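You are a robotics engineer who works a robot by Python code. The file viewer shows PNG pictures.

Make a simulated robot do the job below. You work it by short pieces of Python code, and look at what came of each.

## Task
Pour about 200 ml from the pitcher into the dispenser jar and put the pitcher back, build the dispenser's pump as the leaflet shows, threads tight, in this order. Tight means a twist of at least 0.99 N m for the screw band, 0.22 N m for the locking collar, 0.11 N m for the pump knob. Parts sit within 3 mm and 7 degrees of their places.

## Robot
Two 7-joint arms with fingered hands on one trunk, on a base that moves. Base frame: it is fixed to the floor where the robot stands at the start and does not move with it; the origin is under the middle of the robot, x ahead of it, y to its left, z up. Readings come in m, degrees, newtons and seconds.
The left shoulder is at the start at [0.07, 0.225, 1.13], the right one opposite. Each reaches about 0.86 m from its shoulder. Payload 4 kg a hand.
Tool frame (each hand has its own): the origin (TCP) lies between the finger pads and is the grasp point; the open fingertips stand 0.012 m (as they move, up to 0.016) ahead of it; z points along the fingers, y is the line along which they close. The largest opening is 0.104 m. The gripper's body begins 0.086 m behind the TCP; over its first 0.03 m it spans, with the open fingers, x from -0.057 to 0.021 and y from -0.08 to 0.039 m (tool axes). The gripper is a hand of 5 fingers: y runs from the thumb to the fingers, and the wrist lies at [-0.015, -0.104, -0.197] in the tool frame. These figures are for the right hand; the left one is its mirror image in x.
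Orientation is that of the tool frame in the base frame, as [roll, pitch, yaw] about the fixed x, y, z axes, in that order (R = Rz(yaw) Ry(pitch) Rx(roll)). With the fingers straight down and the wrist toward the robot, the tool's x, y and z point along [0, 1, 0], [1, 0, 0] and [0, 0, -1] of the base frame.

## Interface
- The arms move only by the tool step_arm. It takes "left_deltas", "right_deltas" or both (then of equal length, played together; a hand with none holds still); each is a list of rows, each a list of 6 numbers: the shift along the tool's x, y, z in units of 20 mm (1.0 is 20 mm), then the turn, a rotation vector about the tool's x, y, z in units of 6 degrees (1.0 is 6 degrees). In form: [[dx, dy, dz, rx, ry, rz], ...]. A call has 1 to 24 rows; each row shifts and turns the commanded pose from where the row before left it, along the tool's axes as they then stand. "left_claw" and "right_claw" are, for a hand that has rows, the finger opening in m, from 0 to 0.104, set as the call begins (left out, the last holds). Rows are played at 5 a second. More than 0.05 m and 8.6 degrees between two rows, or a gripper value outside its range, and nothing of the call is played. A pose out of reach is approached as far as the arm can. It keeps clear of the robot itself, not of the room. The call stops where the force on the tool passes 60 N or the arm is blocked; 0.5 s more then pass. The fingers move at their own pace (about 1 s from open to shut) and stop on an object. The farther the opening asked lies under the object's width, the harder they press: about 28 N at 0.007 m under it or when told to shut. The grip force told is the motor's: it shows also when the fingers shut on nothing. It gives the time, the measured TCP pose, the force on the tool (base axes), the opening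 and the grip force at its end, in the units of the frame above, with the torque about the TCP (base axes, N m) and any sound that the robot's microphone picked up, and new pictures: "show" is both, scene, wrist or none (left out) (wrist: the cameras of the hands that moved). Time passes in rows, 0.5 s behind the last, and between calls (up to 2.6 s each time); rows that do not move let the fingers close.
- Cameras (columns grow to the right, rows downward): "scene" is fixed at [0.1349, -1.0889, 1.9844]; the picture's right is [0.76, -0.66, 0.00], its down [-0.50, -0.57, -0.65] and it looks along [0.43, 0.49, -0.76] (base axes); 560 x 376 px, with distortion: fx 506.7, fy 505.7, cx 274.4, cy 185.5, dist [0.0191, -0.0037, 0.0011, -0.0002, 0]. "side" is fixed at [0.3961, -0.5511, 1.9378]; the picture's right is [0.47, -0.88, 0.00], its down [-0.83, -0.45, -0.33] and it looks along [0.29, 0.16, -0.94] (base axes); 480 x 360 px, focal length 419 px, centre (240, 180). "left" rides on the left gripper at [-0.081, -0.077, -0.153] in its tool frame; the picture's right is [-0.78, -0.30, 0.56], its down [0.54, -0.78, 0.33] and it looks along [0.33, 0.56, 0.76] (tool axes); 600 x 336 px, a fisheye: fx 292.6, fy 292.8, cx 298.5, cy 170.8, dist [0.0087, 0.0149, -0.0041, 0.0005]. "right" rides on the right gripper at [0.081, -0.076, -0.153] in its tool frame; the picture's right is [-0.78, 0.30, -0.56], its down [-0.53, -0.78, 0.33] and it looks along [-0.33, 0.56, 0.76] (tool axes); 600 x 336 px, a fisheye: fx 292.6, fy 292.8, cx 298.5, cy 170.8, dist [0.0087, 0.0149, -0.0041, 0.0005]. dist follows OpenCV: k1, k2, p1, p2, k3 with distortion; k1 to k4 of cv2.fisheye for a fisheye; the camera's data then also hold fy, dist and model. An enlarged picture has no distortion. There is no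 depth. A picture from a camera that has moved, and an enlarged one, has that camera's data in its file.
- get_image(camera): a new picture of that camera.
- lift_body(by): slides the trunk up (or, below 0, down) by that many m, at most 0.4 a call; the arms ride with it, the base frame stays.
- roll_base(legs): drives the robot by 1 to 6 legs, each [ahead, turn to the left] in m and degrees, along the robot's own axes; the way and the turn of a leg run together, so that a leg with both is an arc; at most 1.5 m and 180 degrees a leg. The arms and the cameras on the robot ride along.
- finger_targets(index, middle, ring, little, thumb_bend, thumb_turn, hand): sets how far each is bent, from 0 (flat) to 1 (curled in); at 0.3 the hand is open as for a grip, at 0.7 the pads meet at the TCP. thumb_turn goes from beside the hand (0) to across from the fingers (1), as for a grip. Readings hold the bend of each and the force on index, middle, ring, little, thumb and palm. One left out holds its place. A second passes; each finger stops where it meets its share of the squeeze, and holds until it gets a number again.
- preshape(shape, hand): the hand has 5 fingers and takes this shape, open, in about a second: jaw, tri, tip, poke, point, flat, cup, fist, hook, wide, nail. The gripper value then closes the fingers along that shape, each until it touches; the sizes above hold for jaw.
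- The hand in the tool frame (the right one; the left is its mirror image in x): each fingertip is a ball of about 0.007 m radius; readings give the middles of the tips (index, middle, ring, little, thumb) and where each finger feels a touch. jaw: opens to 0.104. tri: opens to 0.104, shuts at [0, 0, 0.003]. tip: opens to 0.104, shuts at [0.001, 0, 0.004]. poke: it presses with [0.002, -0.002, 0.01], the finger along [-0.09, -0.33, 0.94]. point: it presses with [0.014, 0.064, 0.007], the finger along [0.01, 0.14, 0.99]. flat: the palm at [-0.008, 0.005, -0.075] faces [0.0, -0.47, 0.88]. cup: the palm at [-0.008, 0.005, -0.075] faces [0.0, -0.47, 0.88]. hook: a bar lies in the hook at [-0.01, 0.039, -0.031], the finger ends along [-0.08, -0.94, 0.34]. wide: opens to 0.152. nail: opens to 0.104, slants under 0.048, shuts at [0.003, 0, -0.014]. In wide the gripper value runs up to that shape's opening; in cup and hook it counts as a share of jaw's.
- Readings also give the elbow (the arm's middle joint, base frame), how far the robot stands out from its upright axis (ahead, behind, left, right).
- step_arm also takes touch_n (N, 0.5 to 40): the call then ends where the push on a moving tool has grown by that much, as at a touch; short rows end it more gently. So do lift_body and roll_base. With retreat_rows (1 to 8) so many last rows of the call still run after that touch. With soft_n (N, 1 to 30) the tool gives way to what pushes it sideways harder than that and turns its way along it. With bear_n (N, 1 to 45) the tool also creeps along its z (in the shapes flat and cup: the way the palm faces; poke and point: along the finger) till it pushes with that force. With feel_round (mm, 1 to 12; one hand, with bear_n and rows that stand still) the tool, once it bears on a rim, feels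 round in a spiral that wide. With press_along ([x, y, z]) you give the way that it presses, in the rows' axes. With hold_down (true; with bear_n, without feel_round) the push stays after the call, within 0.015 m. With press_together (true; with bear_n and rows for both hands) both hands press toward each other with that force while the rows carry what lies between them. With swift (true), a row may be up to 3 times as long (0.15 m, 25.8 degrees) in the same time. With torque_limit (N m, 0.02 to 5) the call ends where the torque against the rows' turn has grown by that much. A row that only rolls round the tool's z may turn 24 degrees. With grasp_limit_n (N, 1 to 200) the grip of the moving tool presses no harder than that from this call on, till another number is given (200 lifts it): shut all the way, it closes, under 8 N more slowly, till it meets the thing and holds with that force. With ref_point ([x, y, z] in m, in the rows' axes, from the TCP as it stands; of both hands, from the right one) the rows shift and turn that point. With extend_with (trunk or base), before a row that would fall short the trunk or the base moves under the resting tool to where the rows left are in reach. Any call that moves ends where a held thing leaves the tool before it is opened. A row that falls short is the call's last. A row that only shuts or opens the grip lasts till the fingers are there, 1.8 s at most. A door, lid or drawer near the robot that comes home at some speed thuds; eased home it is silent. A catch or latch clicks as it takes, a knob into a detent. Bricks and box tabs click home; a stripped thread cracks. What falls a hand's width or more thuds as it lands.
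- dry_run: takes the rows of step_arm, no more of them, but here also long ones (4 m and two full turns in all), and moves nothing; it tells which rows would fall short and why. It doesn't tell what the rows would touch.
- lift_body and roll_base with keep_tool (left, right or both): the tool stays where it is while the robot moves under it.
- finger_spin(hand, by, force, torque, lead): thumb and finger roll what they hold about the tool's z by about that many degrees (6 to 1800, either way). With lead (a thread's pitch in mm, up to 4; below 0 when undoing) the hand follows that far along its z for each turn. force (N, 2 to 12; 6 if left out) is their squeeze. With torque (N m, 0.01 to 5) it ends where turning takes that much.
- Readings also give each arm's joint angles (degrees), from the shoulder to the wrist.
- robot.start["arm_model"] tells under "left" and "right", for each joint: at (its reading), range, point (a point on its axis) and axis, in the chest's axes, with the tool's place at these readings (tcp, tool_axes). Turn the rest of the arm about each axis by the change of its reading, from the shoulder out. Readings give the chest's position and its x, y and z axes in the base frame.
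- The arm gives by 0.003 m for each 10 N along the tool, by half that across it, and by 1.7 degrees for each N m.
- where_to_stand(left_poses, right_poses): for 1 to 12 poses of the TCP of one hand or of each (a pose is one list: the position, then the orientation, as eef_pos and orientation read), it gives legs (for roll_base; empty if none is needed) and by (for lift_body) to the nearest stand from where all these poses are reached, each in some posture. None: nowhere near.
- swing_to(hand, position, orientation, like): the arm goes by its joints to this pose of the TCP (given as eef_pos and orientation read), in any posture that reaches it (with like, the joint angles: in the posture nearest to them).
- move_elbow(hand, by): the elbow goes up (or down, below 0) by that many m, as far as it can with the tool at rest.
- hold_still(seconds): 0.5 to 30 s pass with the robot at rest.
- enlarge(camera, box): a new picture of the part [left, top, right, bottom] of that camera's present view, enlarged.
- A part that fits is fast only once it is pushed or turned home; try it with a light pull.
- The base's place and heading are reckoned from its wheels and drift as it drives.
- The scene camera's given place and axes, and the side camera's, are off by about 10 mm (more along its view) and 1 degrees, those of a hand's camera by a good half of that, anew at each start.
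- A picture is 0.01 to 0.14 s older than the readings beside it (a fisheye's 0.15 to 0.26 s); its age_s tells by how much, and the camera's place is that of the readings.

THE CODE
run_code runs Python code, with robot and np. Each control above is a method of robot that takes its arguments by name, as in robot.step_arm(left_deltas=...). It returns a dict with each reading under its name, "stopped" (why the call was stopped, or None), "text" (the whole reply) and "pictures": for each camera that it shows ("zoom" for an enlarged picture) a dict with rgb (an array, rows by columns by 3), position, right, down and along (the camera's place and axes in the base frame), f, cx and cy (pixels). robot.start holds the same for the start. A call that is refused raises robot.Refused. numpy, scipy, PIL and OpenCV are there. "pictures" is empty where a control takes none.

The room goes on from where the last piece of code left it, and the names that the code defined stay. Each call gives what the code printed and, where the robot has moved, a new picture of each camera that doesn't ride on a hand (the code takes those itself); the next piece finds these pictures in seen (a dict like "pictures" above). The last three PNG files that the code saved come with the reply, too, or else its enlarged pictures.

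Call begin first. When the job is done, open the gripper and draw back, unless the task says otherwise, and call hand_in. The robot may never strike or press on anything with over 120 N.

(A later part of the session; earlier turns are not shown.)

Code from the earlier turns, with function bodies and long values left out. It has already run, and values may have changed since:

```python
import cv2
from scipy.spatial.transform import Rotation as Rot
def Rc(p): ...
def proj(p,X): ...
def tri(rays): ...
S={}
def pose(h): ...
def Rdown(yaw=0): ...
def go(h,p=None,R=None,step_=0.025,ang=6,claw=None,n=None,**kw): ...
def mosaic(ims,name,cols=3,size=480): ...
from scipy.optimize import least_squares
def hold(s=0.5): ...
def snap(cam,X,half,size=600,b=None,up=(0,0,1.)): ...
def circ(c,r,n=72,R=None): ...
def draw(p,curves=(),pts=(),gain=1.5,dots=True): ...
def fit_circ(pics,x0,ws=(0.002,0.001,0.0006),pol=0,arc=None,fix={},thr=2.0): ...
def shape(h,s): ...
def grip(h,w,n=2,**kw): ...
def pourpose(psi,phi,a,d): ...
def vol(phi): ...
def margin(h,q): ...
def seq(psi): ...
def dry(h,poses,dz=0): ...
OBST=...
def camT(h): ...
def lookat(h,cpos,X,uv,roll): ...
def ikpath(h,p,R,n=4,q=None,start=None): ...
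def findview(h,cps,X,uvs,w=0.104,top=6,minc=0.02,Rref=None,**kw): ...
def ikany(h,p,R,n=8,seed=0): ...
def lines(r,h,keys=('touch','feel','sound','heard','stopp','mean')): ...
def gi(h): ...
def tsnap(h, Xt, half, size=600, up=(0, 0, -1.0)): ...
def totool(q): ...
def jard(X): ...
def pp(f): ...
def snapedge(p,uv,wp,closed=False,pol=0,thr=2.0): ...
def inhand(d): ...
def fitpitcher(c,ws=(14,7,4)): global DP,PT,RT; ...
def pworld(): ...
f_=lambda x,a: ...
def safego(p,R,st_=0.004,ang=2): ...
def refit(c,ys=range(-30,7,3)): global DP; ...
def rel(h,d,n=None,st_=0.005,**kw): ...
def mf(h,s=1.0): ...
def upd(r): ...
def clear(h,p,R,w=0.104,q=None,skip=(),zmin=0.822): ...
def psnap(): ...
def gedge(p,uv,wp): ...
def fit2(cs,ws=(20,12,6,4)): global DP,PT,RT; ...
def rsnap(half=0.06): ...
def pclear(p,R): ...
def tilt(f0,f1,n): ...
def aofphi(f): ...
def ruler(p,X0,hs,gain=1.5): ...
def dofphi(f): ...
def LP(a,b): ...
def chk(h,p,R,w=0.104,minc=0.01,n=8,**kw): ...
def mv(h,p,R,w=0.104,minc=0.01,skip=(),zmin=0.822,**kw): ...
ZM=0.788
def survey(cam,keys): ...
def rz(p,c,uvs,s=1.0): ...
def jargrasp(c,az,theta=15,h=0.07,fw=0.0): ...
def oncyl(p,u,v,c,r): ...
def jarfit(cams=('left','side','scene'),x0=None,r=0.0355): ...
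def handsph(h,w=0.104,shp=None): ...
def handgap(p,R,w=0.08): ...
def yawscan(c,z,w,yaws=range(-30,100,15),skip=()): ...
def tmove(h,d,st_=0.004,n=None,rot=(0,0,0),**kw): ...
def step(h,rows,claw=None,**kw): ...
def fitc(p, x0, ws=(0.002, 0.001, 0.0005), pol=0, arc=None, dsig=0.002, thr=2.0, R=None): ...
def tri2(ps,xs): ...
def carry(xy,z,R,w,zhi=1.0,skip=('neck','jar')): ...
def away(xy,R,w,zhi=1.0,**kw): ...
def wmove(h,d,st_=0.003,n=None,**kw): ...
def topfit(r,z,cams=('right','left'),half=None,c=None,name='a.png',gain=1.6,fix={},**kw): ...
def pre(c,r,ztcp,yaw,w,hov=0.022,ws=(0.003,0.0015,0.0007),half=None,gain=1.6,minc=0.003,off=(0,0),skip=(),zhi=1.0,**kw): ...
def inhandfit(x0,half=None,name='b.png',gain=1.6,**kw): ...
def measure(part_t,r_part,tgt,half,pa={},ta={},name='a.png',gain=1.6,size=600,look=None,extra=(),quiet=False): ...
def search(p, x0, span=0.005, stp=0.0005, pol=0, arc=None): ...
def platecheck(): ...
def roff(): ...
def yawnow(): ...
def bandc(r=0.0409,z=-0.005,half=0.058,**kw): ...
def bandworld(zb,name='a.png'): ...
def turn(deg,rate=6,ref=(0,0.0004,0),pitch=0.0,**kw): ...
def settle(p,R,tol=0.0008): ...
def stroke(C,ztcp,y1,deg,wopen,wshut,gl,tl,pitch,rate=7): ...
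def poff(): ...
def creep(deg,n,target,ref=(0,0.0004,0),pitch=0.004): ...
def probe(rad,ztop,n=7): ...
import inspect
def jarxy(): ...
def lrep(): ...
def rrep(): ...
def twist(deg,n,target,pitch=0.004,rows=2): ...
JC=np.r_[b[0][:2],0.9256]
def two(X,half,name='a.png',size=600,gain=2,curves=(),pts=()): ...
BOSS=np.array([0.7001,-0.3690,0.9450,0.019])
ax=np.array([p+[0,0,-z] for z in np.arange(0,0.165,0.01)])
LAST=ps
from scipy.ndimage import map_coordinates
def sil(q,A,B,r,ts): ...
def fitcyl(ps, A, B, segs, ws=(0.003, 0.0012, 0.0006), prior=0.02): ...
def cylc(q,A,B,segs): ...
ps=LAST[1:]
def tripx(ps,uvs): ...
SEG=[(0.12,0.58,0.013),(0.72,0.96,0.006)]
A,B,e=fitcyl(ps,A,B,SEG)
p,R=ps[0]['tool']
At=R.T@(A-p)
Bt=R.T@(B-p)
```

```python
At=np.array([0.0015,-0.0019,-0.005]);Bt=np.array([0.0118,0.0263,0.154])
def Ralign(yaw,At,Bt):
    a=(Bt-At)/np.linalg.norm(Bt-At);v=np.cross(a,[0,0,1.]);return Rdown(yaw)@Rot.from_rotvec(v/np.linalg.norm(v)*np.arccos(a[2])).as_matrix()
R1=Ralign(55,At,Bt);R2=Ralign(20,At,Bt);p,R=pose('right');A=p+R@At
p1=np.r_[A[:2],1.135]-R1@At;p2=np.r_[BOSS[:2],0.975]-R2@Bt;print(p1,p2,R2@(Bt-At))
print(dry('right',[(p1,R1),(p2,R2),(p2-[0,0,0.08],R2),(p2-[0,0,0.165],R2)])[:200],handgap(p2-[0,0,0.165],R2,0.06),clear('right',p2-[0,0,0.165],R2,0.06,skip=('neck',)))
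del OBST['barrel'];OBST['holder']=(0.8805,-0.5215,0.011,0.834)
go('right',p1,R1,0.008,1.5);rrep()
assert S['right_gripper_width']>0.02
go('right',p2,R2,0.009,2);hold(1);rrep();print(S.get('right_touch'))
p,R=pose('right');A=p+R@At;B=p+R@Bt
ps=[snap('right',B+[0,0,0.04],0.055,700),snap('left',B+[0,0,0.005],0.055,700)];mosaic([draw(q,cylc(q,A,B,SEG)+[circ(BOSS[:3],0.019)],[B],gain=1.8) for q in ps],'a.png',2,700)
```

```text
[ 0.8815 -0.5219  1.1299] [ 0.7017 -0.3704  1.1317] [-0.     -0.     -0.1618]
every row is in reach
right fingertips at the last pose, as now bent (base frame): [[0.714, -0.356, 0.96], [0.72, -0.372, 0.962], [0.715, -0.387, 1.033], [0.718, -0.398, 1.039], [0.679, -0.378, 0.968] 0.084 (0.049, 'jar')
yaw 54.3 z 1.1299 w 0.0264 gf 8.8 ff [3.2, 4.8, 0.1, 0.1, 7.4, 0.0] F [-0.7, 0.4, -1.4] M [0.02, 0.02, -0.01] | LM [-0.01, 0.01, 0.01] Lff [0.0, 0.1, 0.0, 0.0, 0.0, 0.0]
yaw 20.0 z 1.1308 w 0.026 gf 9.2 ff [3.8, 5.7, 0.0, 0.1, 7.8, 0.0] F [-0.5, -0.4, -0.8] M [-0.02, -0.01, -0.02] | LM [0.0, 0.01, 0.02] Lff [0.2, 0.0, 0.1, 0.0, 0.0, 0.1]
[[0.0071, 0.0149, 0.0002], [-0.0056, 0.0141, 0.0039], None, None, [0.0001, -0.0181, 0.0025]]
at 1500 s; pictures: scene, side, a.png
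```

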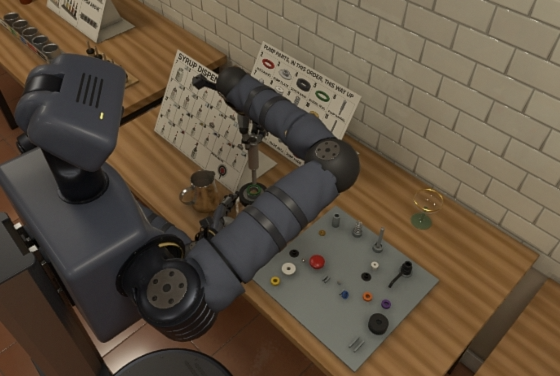

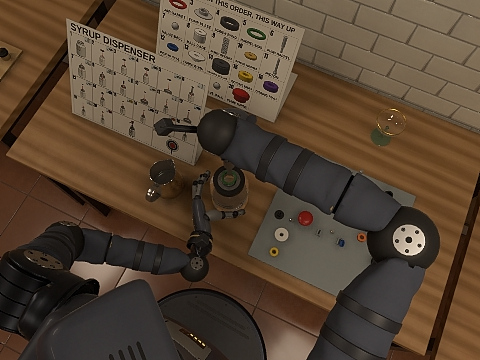

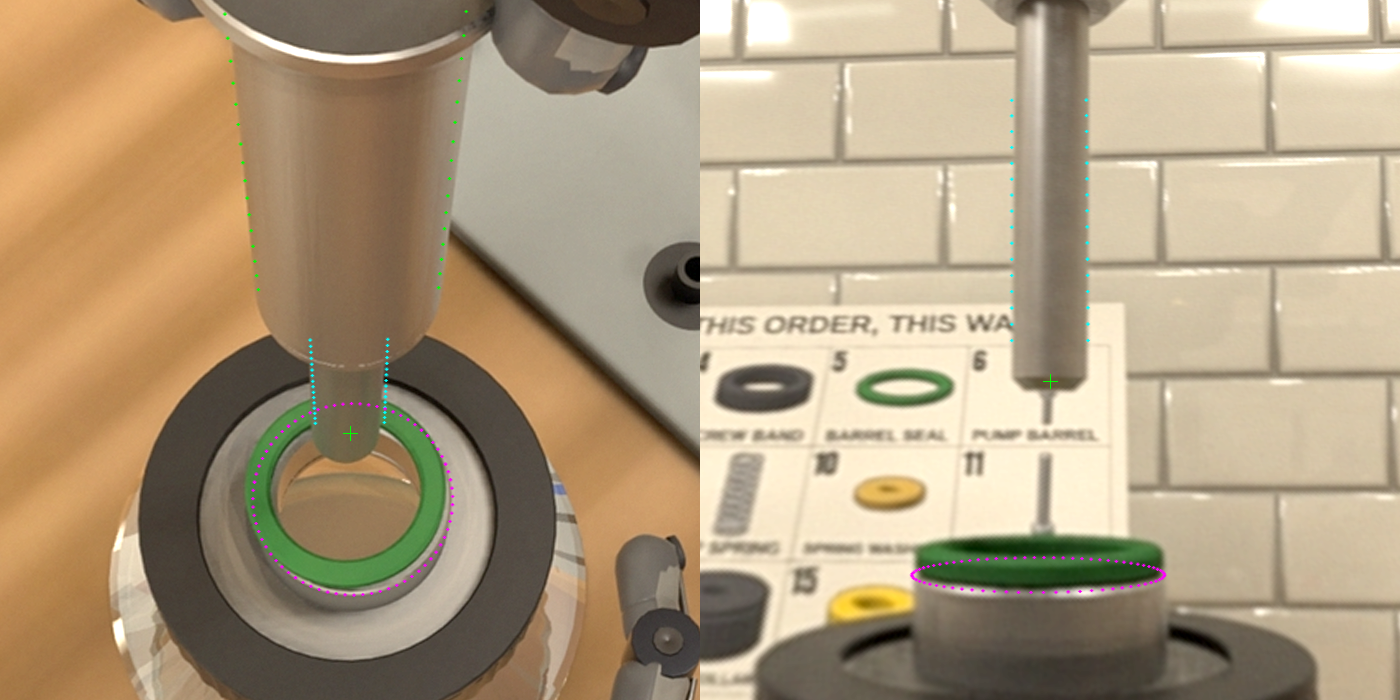

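```python
wmove('right',[0.0005,0.0012,-0.03],0.005,touch_n=2);wmove('right',[0,0,-0.044],0.005,touch_n=2);hold(1);rrep()
def barm(segs,half=0.05,up=0.025):
    p,R=pose('right');A=p+R@At;B=p+R@Bt
    ps=[snap('right',BOSS[:3]+[0,0,up+0.015],half,760),snap('left',BOSS[:3]+[0,0,up],half,760)]
    A,B,e=fitcyl(ps,A,B,segs);sx=fit_circ(ps[:1],np.r_[BOSS[:2]+[0.001,0],0.949,0.019],fix={2:0.9492,3:0.019})
    t=(0.95-A[2])/(B[2]-A[2]);C=A+(B-A)*t;print('A',A,'B',B,e,'axis at seal',C,'tilt deg',np.degrees((A-B)[:2]/(A-B)[2]),'seal',sx)
    mosaic([draw(q,cylc(q,A,B,segs)+[circ(sx[0][:3],0.019),circ(C,0.0131)],gain=1.8) for q in ps],'a.png',2,760);return A,B,C,sx[0]
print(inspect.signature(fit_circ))
A,B,C,sx=barm({'right':[(0.15,0.58,0.0131)],'left':[(0.3,0.58,0.0131)]})
```

```text
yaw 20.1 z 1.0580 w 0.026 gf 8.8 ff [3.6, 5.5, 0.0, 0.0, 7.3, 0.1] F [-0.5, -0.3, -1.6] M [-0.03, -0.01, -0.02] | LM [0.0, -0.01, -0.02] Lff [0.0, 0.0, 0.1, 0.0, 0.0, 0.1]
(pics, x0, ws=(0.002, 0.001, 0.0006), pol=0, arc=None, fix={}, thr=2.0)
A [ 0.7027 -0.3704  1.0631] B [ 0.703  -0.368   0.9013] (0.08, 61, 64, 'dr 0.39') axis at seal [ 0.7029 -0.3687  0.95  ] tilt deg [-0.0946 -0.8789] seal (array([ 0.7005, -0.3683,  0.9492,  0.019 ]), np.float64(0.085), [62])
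at 1505 s; pictures: scene, side, a.png
```

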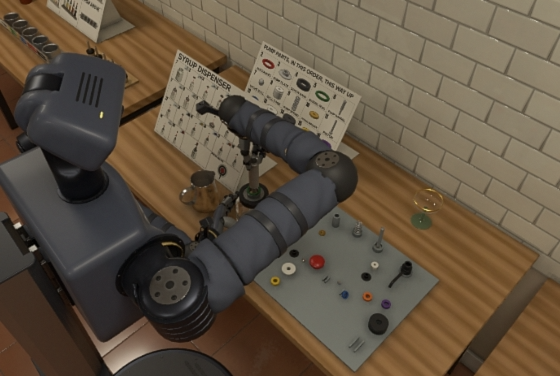

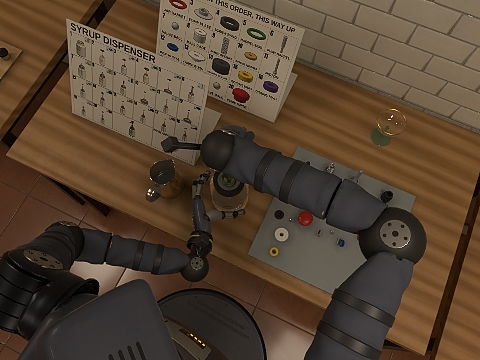

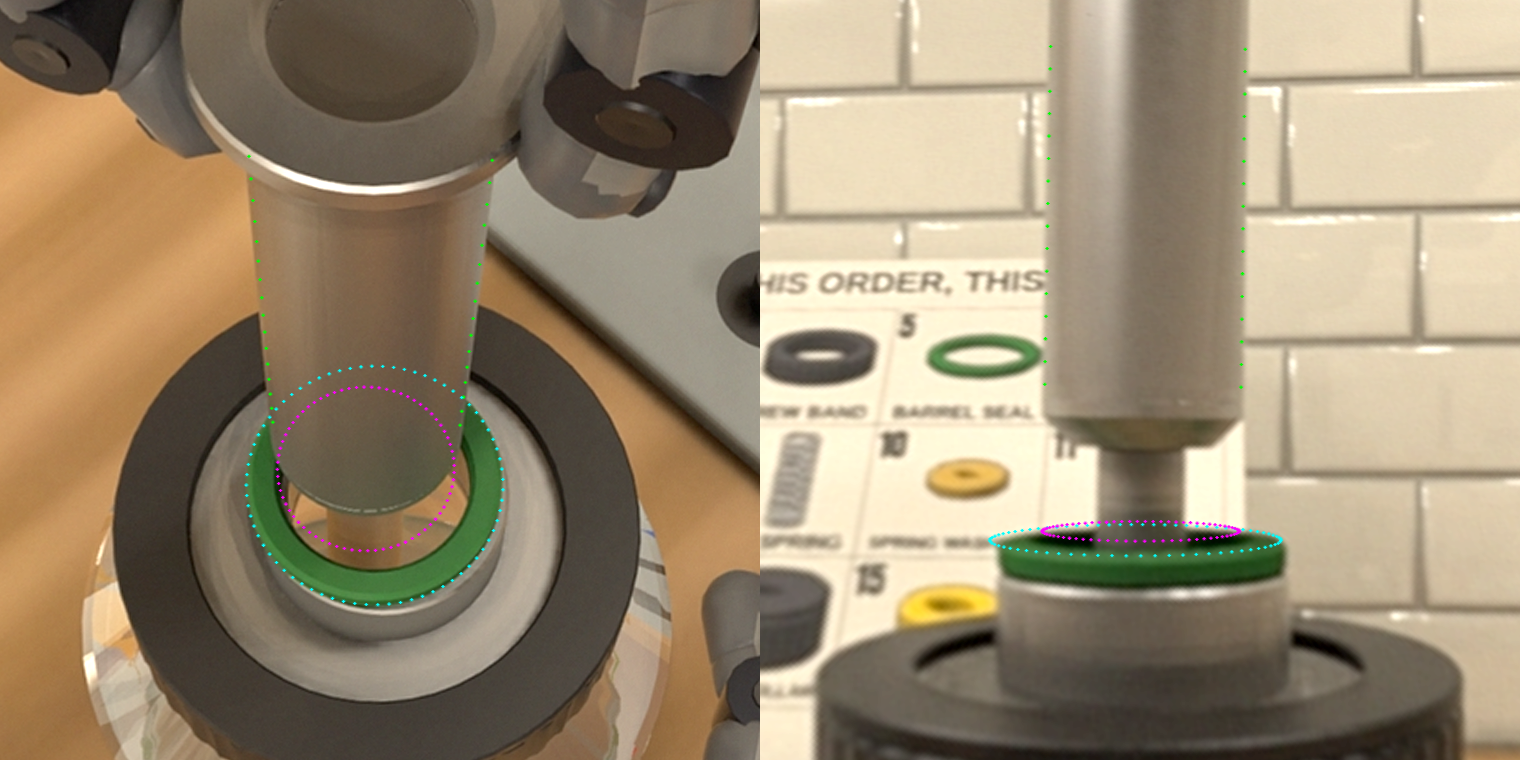

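```python
wmove('right',[-0.003,-0.0004,0],0.001);hold(0.5)
r=wmove('right',[0,0,-0.012],0.002,touch_n=1.5);hold(0.8);rrep();print(S['right_mean force'])
A,B,C,sx=barm({'right':[(0.15,0.58,0.0133)],'left':[(0.3,0.58,0.0133)]})
```

```text
yaw 20.1 z 1.0454 w 0.0257 gf 9.5 ff [3.9, 5.3, 0.1, 0.0, 7.1, 0.0] F [0.0, 0.6, -1.6] M [0.01, 0.0, 0.0] | LM [-0.03, -0.01, 0.0] Lff [0.0, 0.0, 0.1, 0.1, 0.0, 0.1]
[-0.17, -0.51, -1.26]
A [ 0.7013 -0.3703  1.0505] B [ 0.7027 -0.3691  0.8887] (0.1, 54, 63, 'dr 0.30') axis at seal [ 0.7022 -0.3696  0.95  ] tilt deg [-0.5203 -0.4115] seal (array([ 0.6998, -0.3664,  0.9492,  0.019 ]), np.float64(0.104), [60])
at 1509 s; pictures: scene, side, a.png
```

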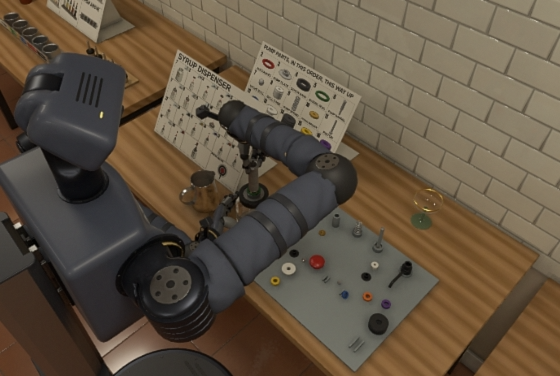

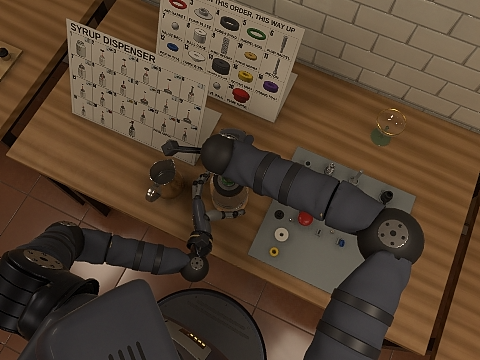

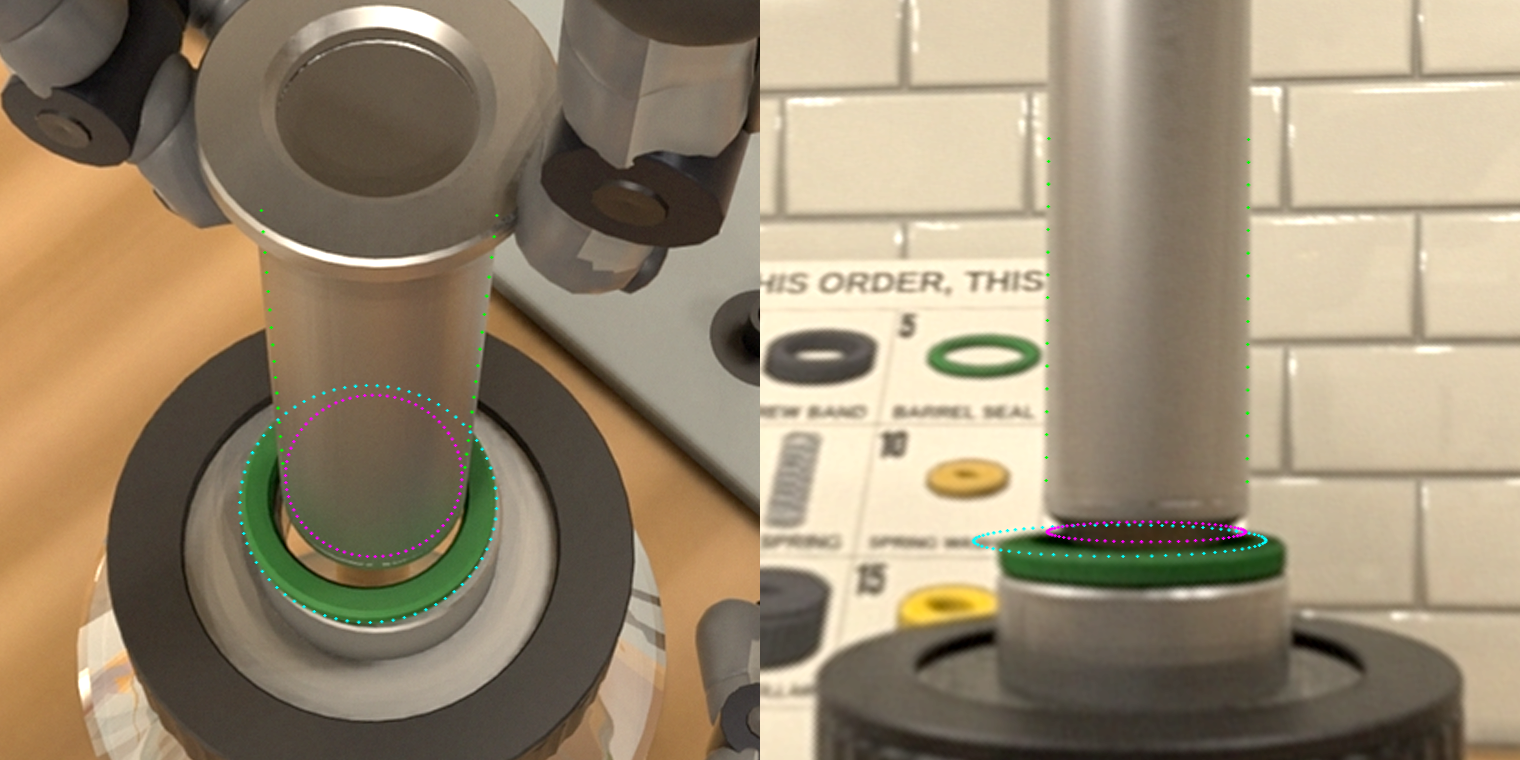

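```python
wmove('right',[-0.0008,0.0005,0],n=1)
for dz in (0.012,0.02,0.025):
    r=wmove('right',[0,0,-dz],0.002,touch_n=2);f=mf('right',0.6);print(S['right_eef_pos'],f,S['right_moment'],S['right_gripper_width'],S['right_finger forces'])
    if r['stopped'] or f[2]>0: break
two(BOSS[:3]+[0,0,0.02],0.045,size=700);
```

```text
STOP: stopped in row 3 (right hand): the force on the tool changed by as much as was asked
[0.6997, -0.3694, 1.0425] [-0.16 -0.09 -0.7 ] [0.03, 0.03, -0.02] 0.0251 [4.4, 5.3, 0.1, 0.1, 7.5, 0.0]
at 1511 s; pictures: scene, side, a.png
```

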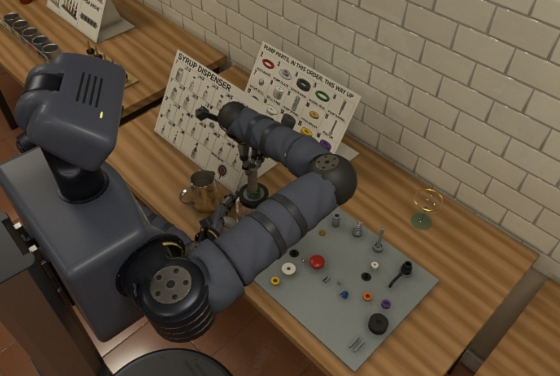

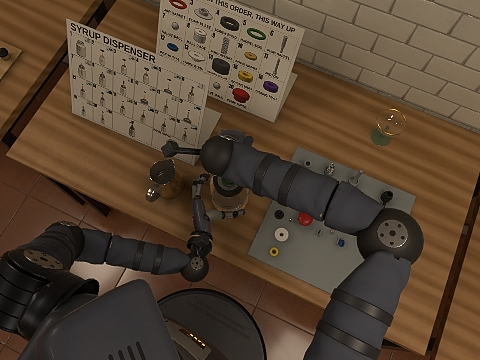

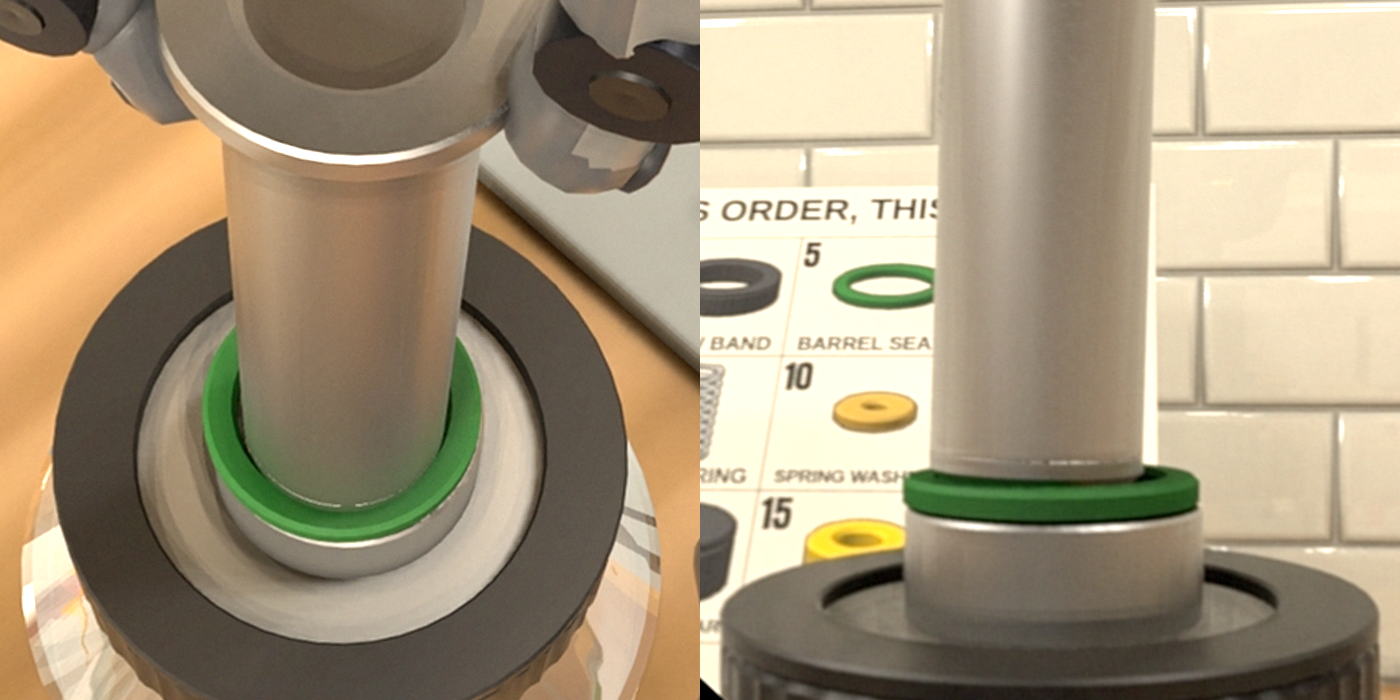

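```python
wmove('right',[0,0,0.003],0.0015);wmove('right',[0.0016,-0.0012,0],n=2);hold(1.0);print(S['right_eef_pos'],S['right_mean force'],S['right_gripper_width'])
def lat(z=0.9505):
    # sideways offset barrel - boss and seal - boss, per camera
    p,R=pose('right');A=p+R@At;B=p+R@Bt;ps=[snap('right',BOSS[:3]+[0,0,0.025],0.045,700),snap('left',BOSS[:3]+[0,0,0.015],0.045,700)];rows=[];ims=[]
    for q in ps:
        t=lambda zz:(zz-A[2])/(B[2]-A[2])
        s1=[(t(0.99),t(0.956),0.0135)];a,b,e=fitcyl([q],A,B,s1,prior=0.002);C=a+(b-a)*t(z)
        A2=BOSS[:3]+[0,0,0.0];B2=BOSS[:3]-[0,0,0.012];s2=[(0.05,0.75,0.019)] if q['cam']=='left' else [(0.3,0.9,0.019)]
        a2,b2,e2=fitcyl([q],A2,B2,s2,ws=(0.002,0.001,0.0005),prior=0.0007);C2=(a2+b2)/2
        v=BOSS[:3]-q['position'];n=np.array([v[1],-v[0],0]);n/=np.linalg.norm(n)
        print(q['cam'],'barrel-boss mm %.2f'%((C-C2)@n*1e3),'tilt %.2f'%np.degrees((a-b)@n/(a-b)[2]),e,e2,n[:2]);rows.append((n[:2],(C-C2)@n,(a-b)@n/(a-b)[2]))
        ims.append(draw(q,cylc(q,a,b,s1)+cylc(q,a2,b2,s2),gain=1.8))
    N=np.array([r[0] for r in rows]);d=np.linalg.solve(N,[r[1] for r in rows]);tl=np.linalg.solve(N,[r[2] for r in rows]);print('offset mm',d*1e3,'tilt deg',np.degrees(tl));mosaic(ims,'a.png',2,700);return d,tl
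d,tl=lat()
```

```text
[0.7008, -0.3704, 1.0454] [0.24, -0.26, -1.1] 0.0246
right barrel-boss mm 0.31 tilt 0.60 (0.03, 29, 32, 'dr -0.11') (0.02, 32, 32, 'dr -0.25') [-0.648  -0.7616]
left barrel-boss mm 1.09 tilt 0.31 (0.03, 31, 32, 'dr -0.19') (0.07, 27, 32, 'dr 0.25') [ 0.1382 -0.9904]
offset mm [ 0.7012 -1.0071] tilt deg [-0.4746 -0.3835]
at 1513 s; pictures: scene, side, a.png
```

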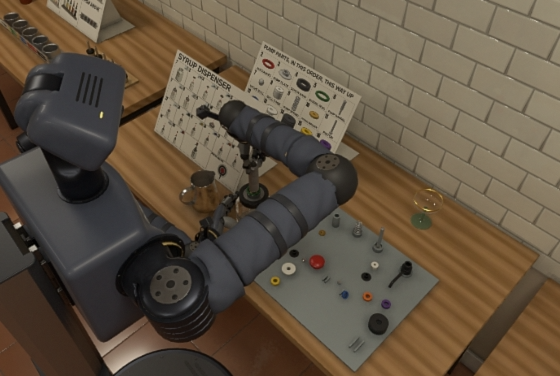

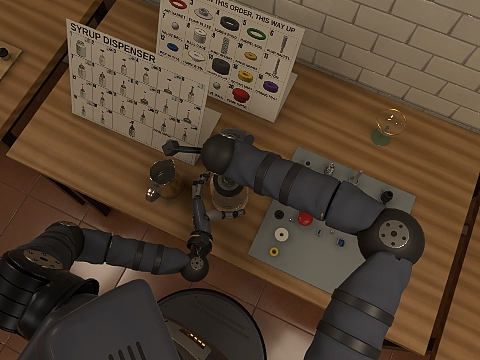

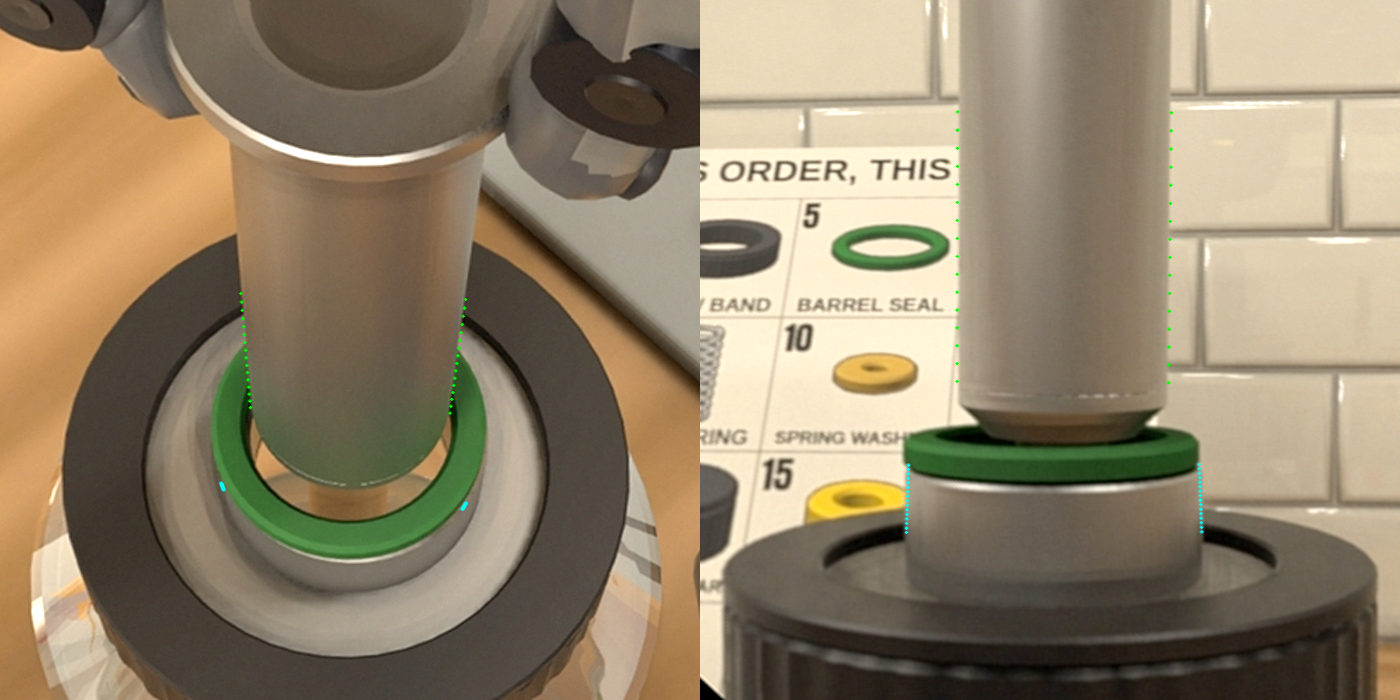

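```python
wmove('right',[0,0.0008,-0.0015],n=2);hold(1.0);print(S['right_eef_pos'],S['right_mean force'],S['right_gripper_width']);d,tl=lat()
if np.linalg.norm(d-[0.0007,0.0001])<0.0008:
    r=wmove('right',[0,0,-0.005],0.0007,touch_n=2);hold(0.8);print(S['right_eef_pos'],S['right_mean force'],S['right_gripper_width']);d,tl=lat()
```

```text
[0.7011, -0.3712, 1.0437] [0.18, -0.23, -1.15] 0.0251
right barrel-boss mm 0.81 tilt 0.25 (0.03, 29, 32, 'dr -0.05') (0.02, 32, 32, 'dr -0.30') [-0.6472 -0.7624]
left barrel-boss mm 1.01 tilt 0.45 (0.03, 31, 32, 'dr -0.16') (0.09, 26, 32, 'dr 0.28') [ 0.1383 -0.9904]
offset mm [-0.0468 -1.0292] tilt deg [ 0.1322 -0.4357]
at 1515 s; pictures: scene, side, a.png
```

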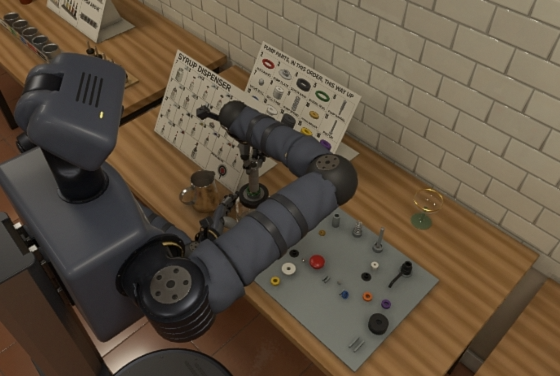

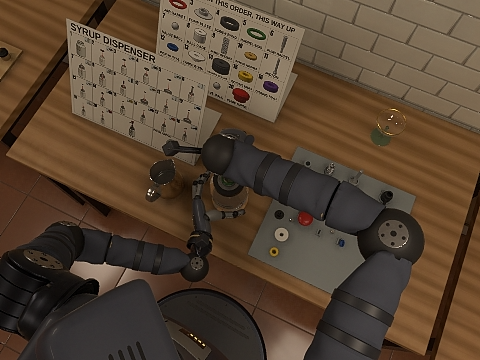

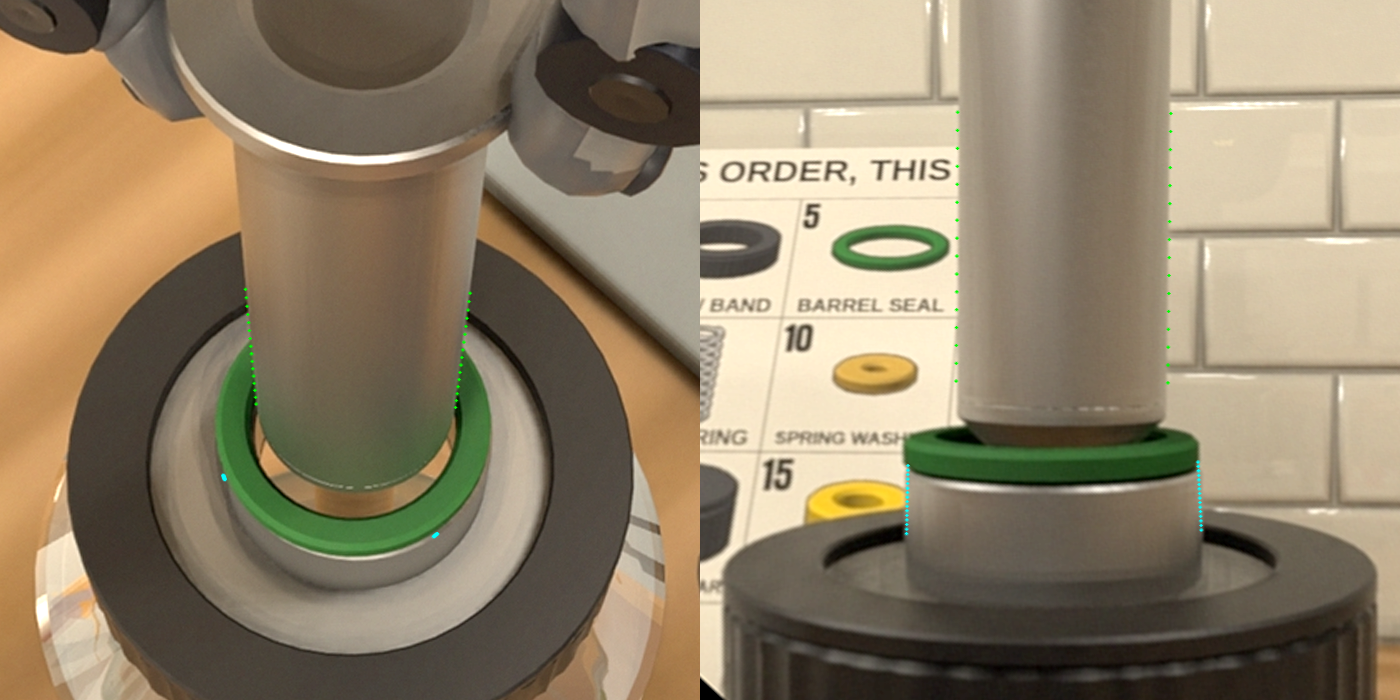

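```python
for i in range(4):
    e=np.array([0.0006,0.0001])-d
    if np.linalg.norm(e)<0.0006: break
    wmove('right',np.r_[e*0.7,0],n=1);hold(0.9);print(S['right_eef_pos'],S['right_mean force']);d,tl=lat()
r=wmove('right',[0,0,-0.005],0.0007,touch_n=2);hold(0.8);print(S['right_eef_pos'],S['right_mean force'],S['right_gripper_width']);d,tl=lat()
```

```text
[0.7012, -0.3698, 1.0441] [0.07, -0.04, -1.29]
right barrel-boss mm -3.18 tilt 0.20 (0.04, 28, 32, 'dr -0.10') (0.02, 22, 22, 'dr -1.63') [-0.6572 -0.7537]
code131:6: RuntimeWarning: invalid value encountered in sqrt
  out.append([(C+r*(k*v+s*np.sqrt(1-k*k)*u),s*np.sqrt(1-k*k)*u+k*v) for s in(1,-1)])
left barrel-boss mm -0.58 tilt 0.56 (0.04, 30, 32, 'dr -0.17') (0.06, 27, 32, 'dr 0.31') [ 0.1382 -0.9904]
offset mm [3.5907 1.0891] tilt deg [ 0.2923 -0.5253]
[0.6996, -0.3709, 1.0442] [0.01, 0.13, -1.41]
right barrel-boss mm 1.03 tilt 0.52 (0.03, 28, 32, 'dr -0.11') (0.02, 29, 32, 'dr -0.10') [-0.6458 -0.7635]
left barrel-boss mm -0.03 tilt 0.50 (0.03, 30, 32, 'dr -0.15') (0.05, 27, 32, 'dr 0.22') [ 0.1382 -0.9904]
offset mm [-1.406  -0.1661] tilt deg [-0.1793 -0.5277]
[0.7006, -0.3713, 1.0432] [0.11, -0.11, -1.15]
right barrel-boss mm 0.66 tilt 0.31 (0.03, 30, 32, 'dr -0.07') (0.02, 32, 32, 'dr -0.21') [-0.6459 -0.7634]
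left barrel-boss mm 0.49 tilt 0.53 (0.04, 30, 32, 'dr -0.15') (0.05, 27, 32, 'dr 0.22') [ 0.1382 -0.9904]
offset mm [-0.37   -0.5504] tilt deg [ 0.1328 -0.5131]
[0.7025, -0.3704, 1.0447] [0.09, 0.08, -0.8]
right barrel-boss mm -3.01 tilt 0.29 (0.04, 28, 32, 'dr -0.01') (0.04, 19, 19, 'dr -0.04') [-0.6565 -0.7543]
left barrel-boss mm -0.31 tilt 0.58 (0.03, 31, 32, 'dr -0.06') (0.06, 27, 32, 'dr 0.23') [ 0.1382 -0.9904]
offset mm [3.6336 0.8248] tilt deg [ 0.2035 -0.5599]
[0.7016, -0.3702, 1.0392] [-0.09, 0.03, -1.09] 0.0252
right barrel-boss mm -0.32 tilt 0.26 (0.04, 28, 32, 'dr -0.06') (0.01, 32, 32, 'dr -0.24') [-0.6598 -0.7514]
left barrel-boss mm -0.31 tilt 0.59 (0.04, 30, 32, 'dr -0.16') (0.06, 26, 32, 'dr 0.28') [ 0.1382 -0.9904]
offset mm [0.1078 0.3249] tilt deg [ 0.2448 -0.562 ]
at 1524 s; pictures: scene, side, a.png
```

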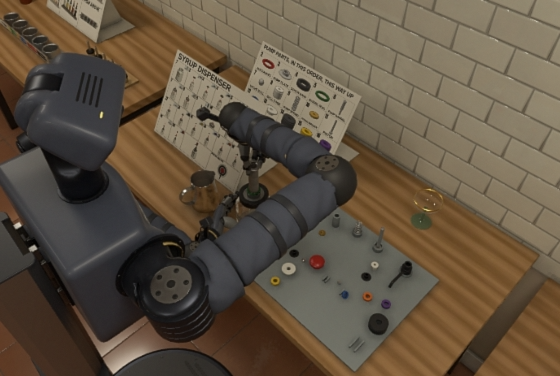

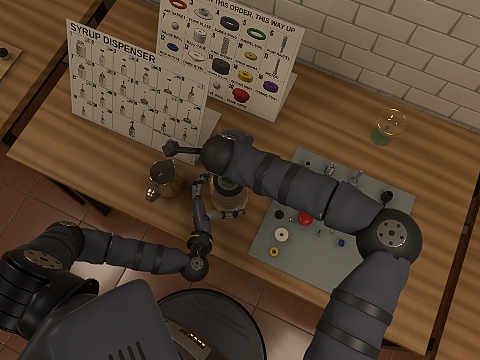

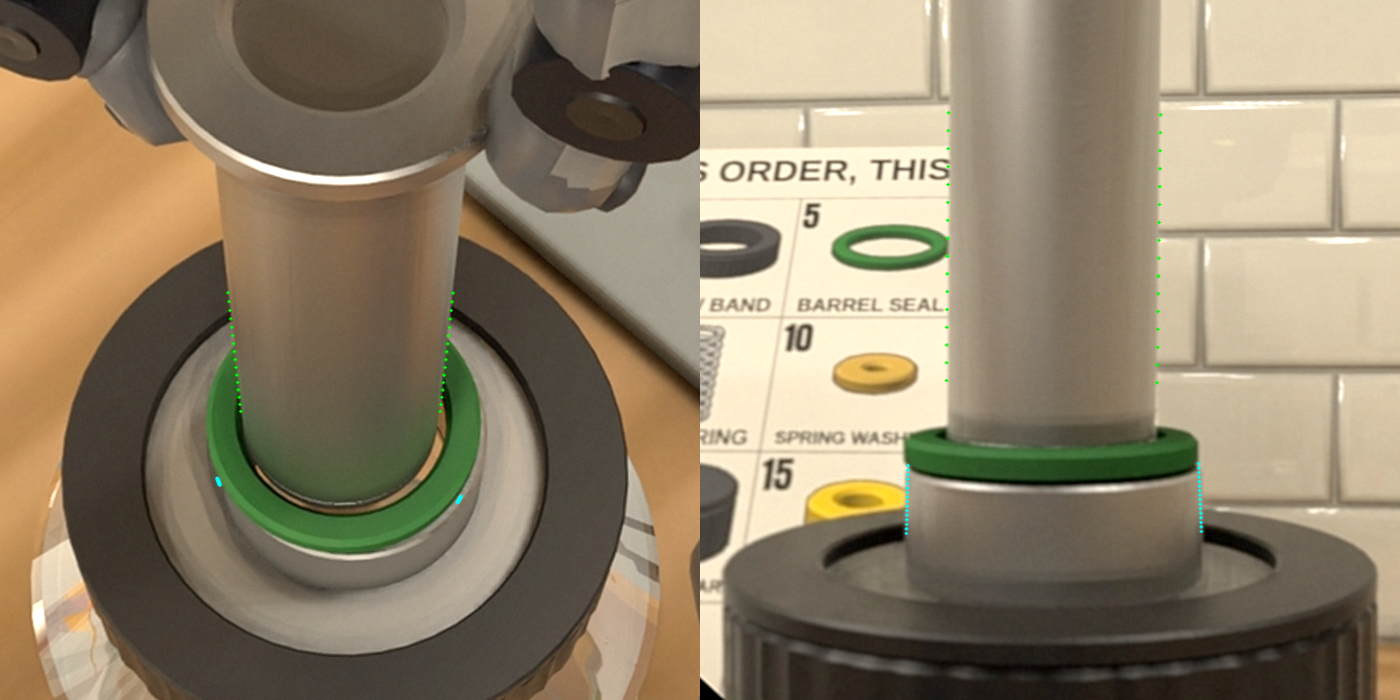

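```python
for dz,st_ in ((0.008,0.001),(0.015,0.002),(0.025,0.003),(0.02,0.003)):
    r=wmove('right',[0,0,-dz],st_,touch_n=2);f=mf('right',0.6);print(S['right_eef_pos'],f,S['right_moment'],S['right_gripper_width'],S['right_finger forces'])
    if r['stopped'] or f[2]>0: break
two(BOSS[:3]+[0,0,0.015],0.04,size=700);
```

```text
[0.7013, -0.3688, 1.032] [-0.57  0.11 -0.81] [-0.04, 0.01, 0.0] 0.0252 [4.3, 5.6, 0.0, 0.0, 7.9, 0.0]
[0.7012, -0.3704, 1.0171] [-0.37 -0.11 -0.83] [0.0, -0.04, -0.02] 0.0252 [4.3, 5.7, 0.0, 0.0, 7.8, 0.0]
[0.7023, -0.3695, 0.9922] [-0.02 -0.43 -1.11] [-0.02, 0.0, -0.01] 0.0252 [4.3, 5.6, 0.1, 0.0, 7.6, 0.0]
[0.7023, -0.3688, 0.9723] [ 0.06 -0.21 -1.41] [-0.03, 0.04, 0.01] 0.0252 [4.0, 5.3, 0.0, 0.0, 7.0, 0.0]
at 1534 s; pictures: scene, side, a.png
```

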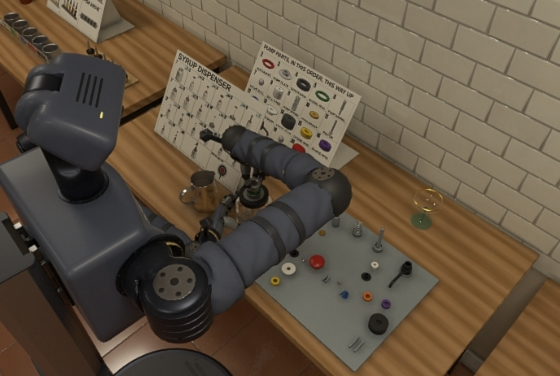

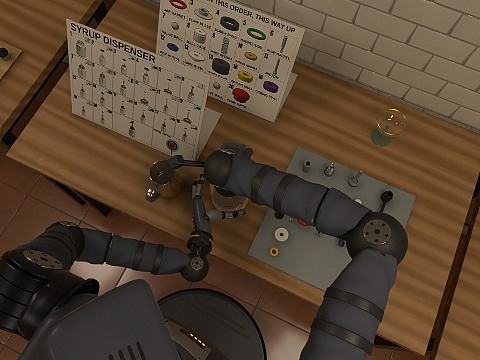

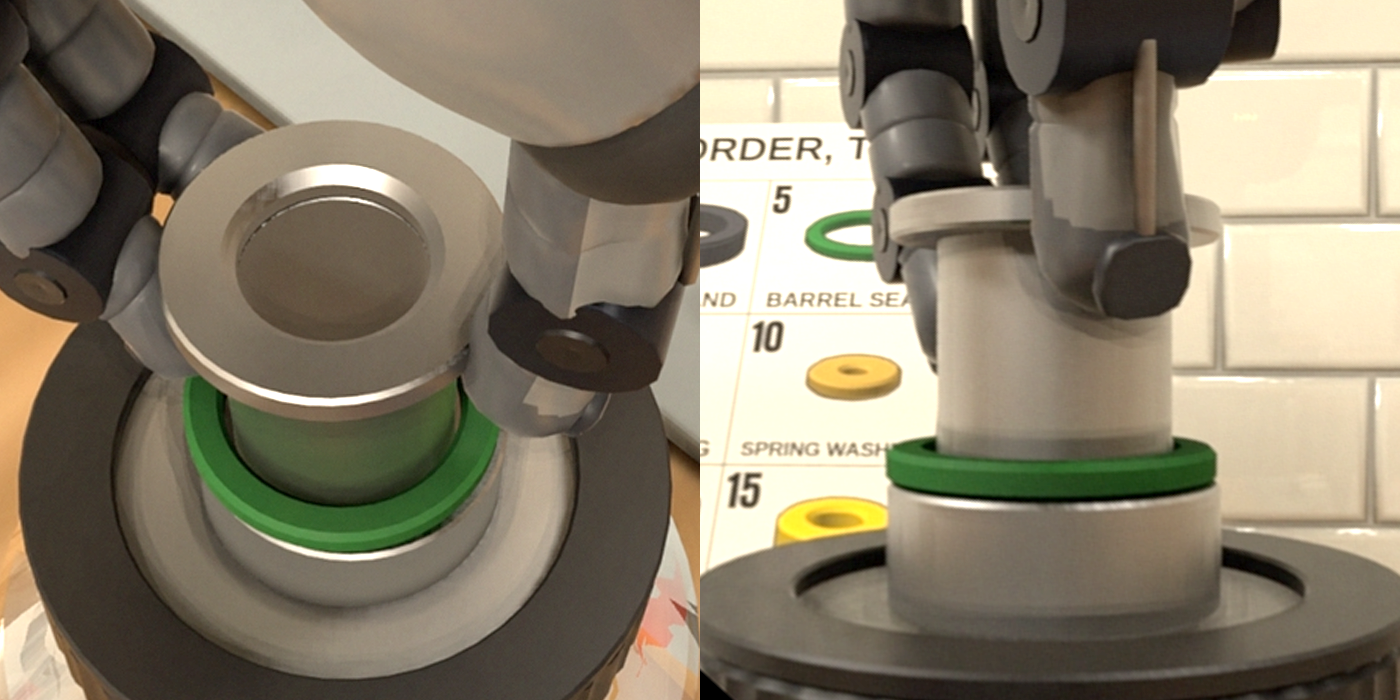

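```python
r=wmove('right',[-0.0005,0,-0.005],0.001,touch_n=1.5);print(S['right_eef_pos'])
for w in (0.029,0.033,0.037,0.041,0.056):
    r=grip('right',w,2);print(w,S['right_gripper_width'],S['right_finger forces'],S['right_wrist_force'],[l for l in r['text'].split('\n') if 'sound' in l.lower()])
wmove('right',[0,0,0.025],0.005,touch_n=2);hold(0.8)
two(BOSS[:3]+[0,0,0.004],0.032,size=700);
```

```text
[0.7014, -0.37, 0.9667]
0.029 0.0289 [0.3, 0.5, 0.1, 0.1, 0.5, 0.0] [-0.1, 0.6, -1.1] []
0.033 0.0332 [0.1, 0.0, 0.1, 0.1, 0.1, 0.1] [0.1, -0.2, -0.4] []
0.037 0.0367 [0.1, 0.0, 0.1, 0.0, 0.0, 0.0] [-0.2, 0.4, -0.1] []
0.041 0.0409 [0.0, 0.0, 0.0, 0.0, 0.1, 0.0] [0.1, -0.4, -0.4] []
0.056 0.0554 [0.0, 0.0, 0.0, 0.0, 0.0, 0.0] [0.1, 0.1, 0.7] []
at 1542 s; pictures: scene, side, a.png
```

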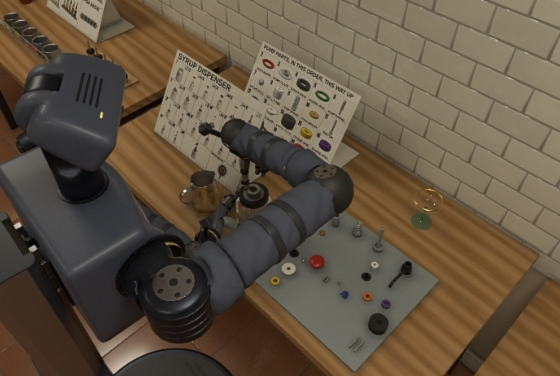

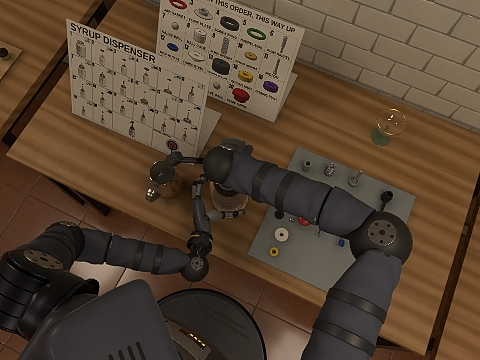

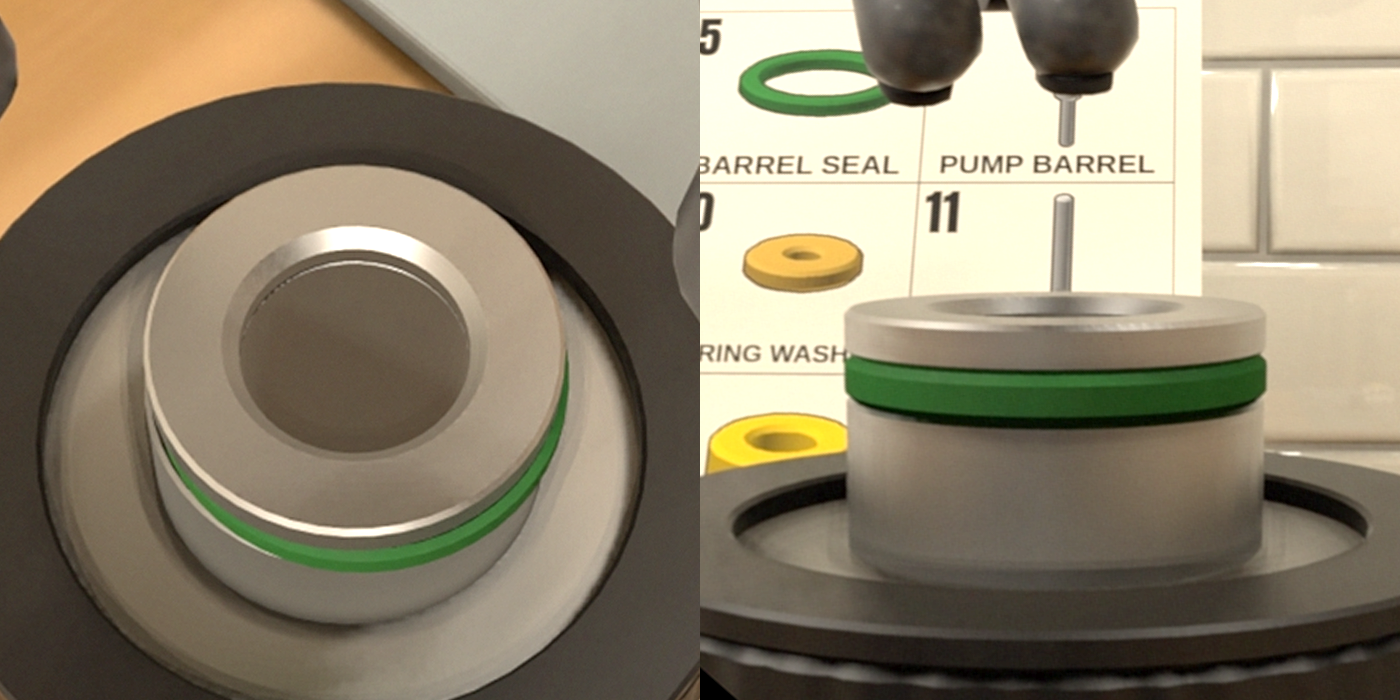

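```python
go('right',np.r_[BOSS[:2],0.99],Rdown(40),0.008,5);hold(0.9)
FL=topfit(0.019,0.953,c=BOSS,name='b.png',gain=1.8);OBST['neck']=(JC[0],JC[1],0.042,0.955)
go('right',np.r_[BOSS[:2],1.005],Rdown(40),0.008,5);shape('right','tip');grip('right',0.028,2)
yawscan((0.722,-0.553),ZM+0.013,0.028,range(0,100,10),skip=('ballA',))
```

```text
top (array([ 0.6985, -0.369 ,  0.953 ,  0.019 ]), np.float64(0.038), [90, 72])
[(0, 0.003, 'knob'), (10, 0.005, 'bush'), (20, 0.007, 'bush'), (30, 0.009, 'bush'), (40, 0.009, 'knob'), (50, 0.005, 'knob'), (60, 0.001, 'knob'), (70, -0.003, 'knob'), (80, -0.006, 'knob'), (90, -0.007, 'knob')]
at 1548 s; pictures: scene, side, b.png
```

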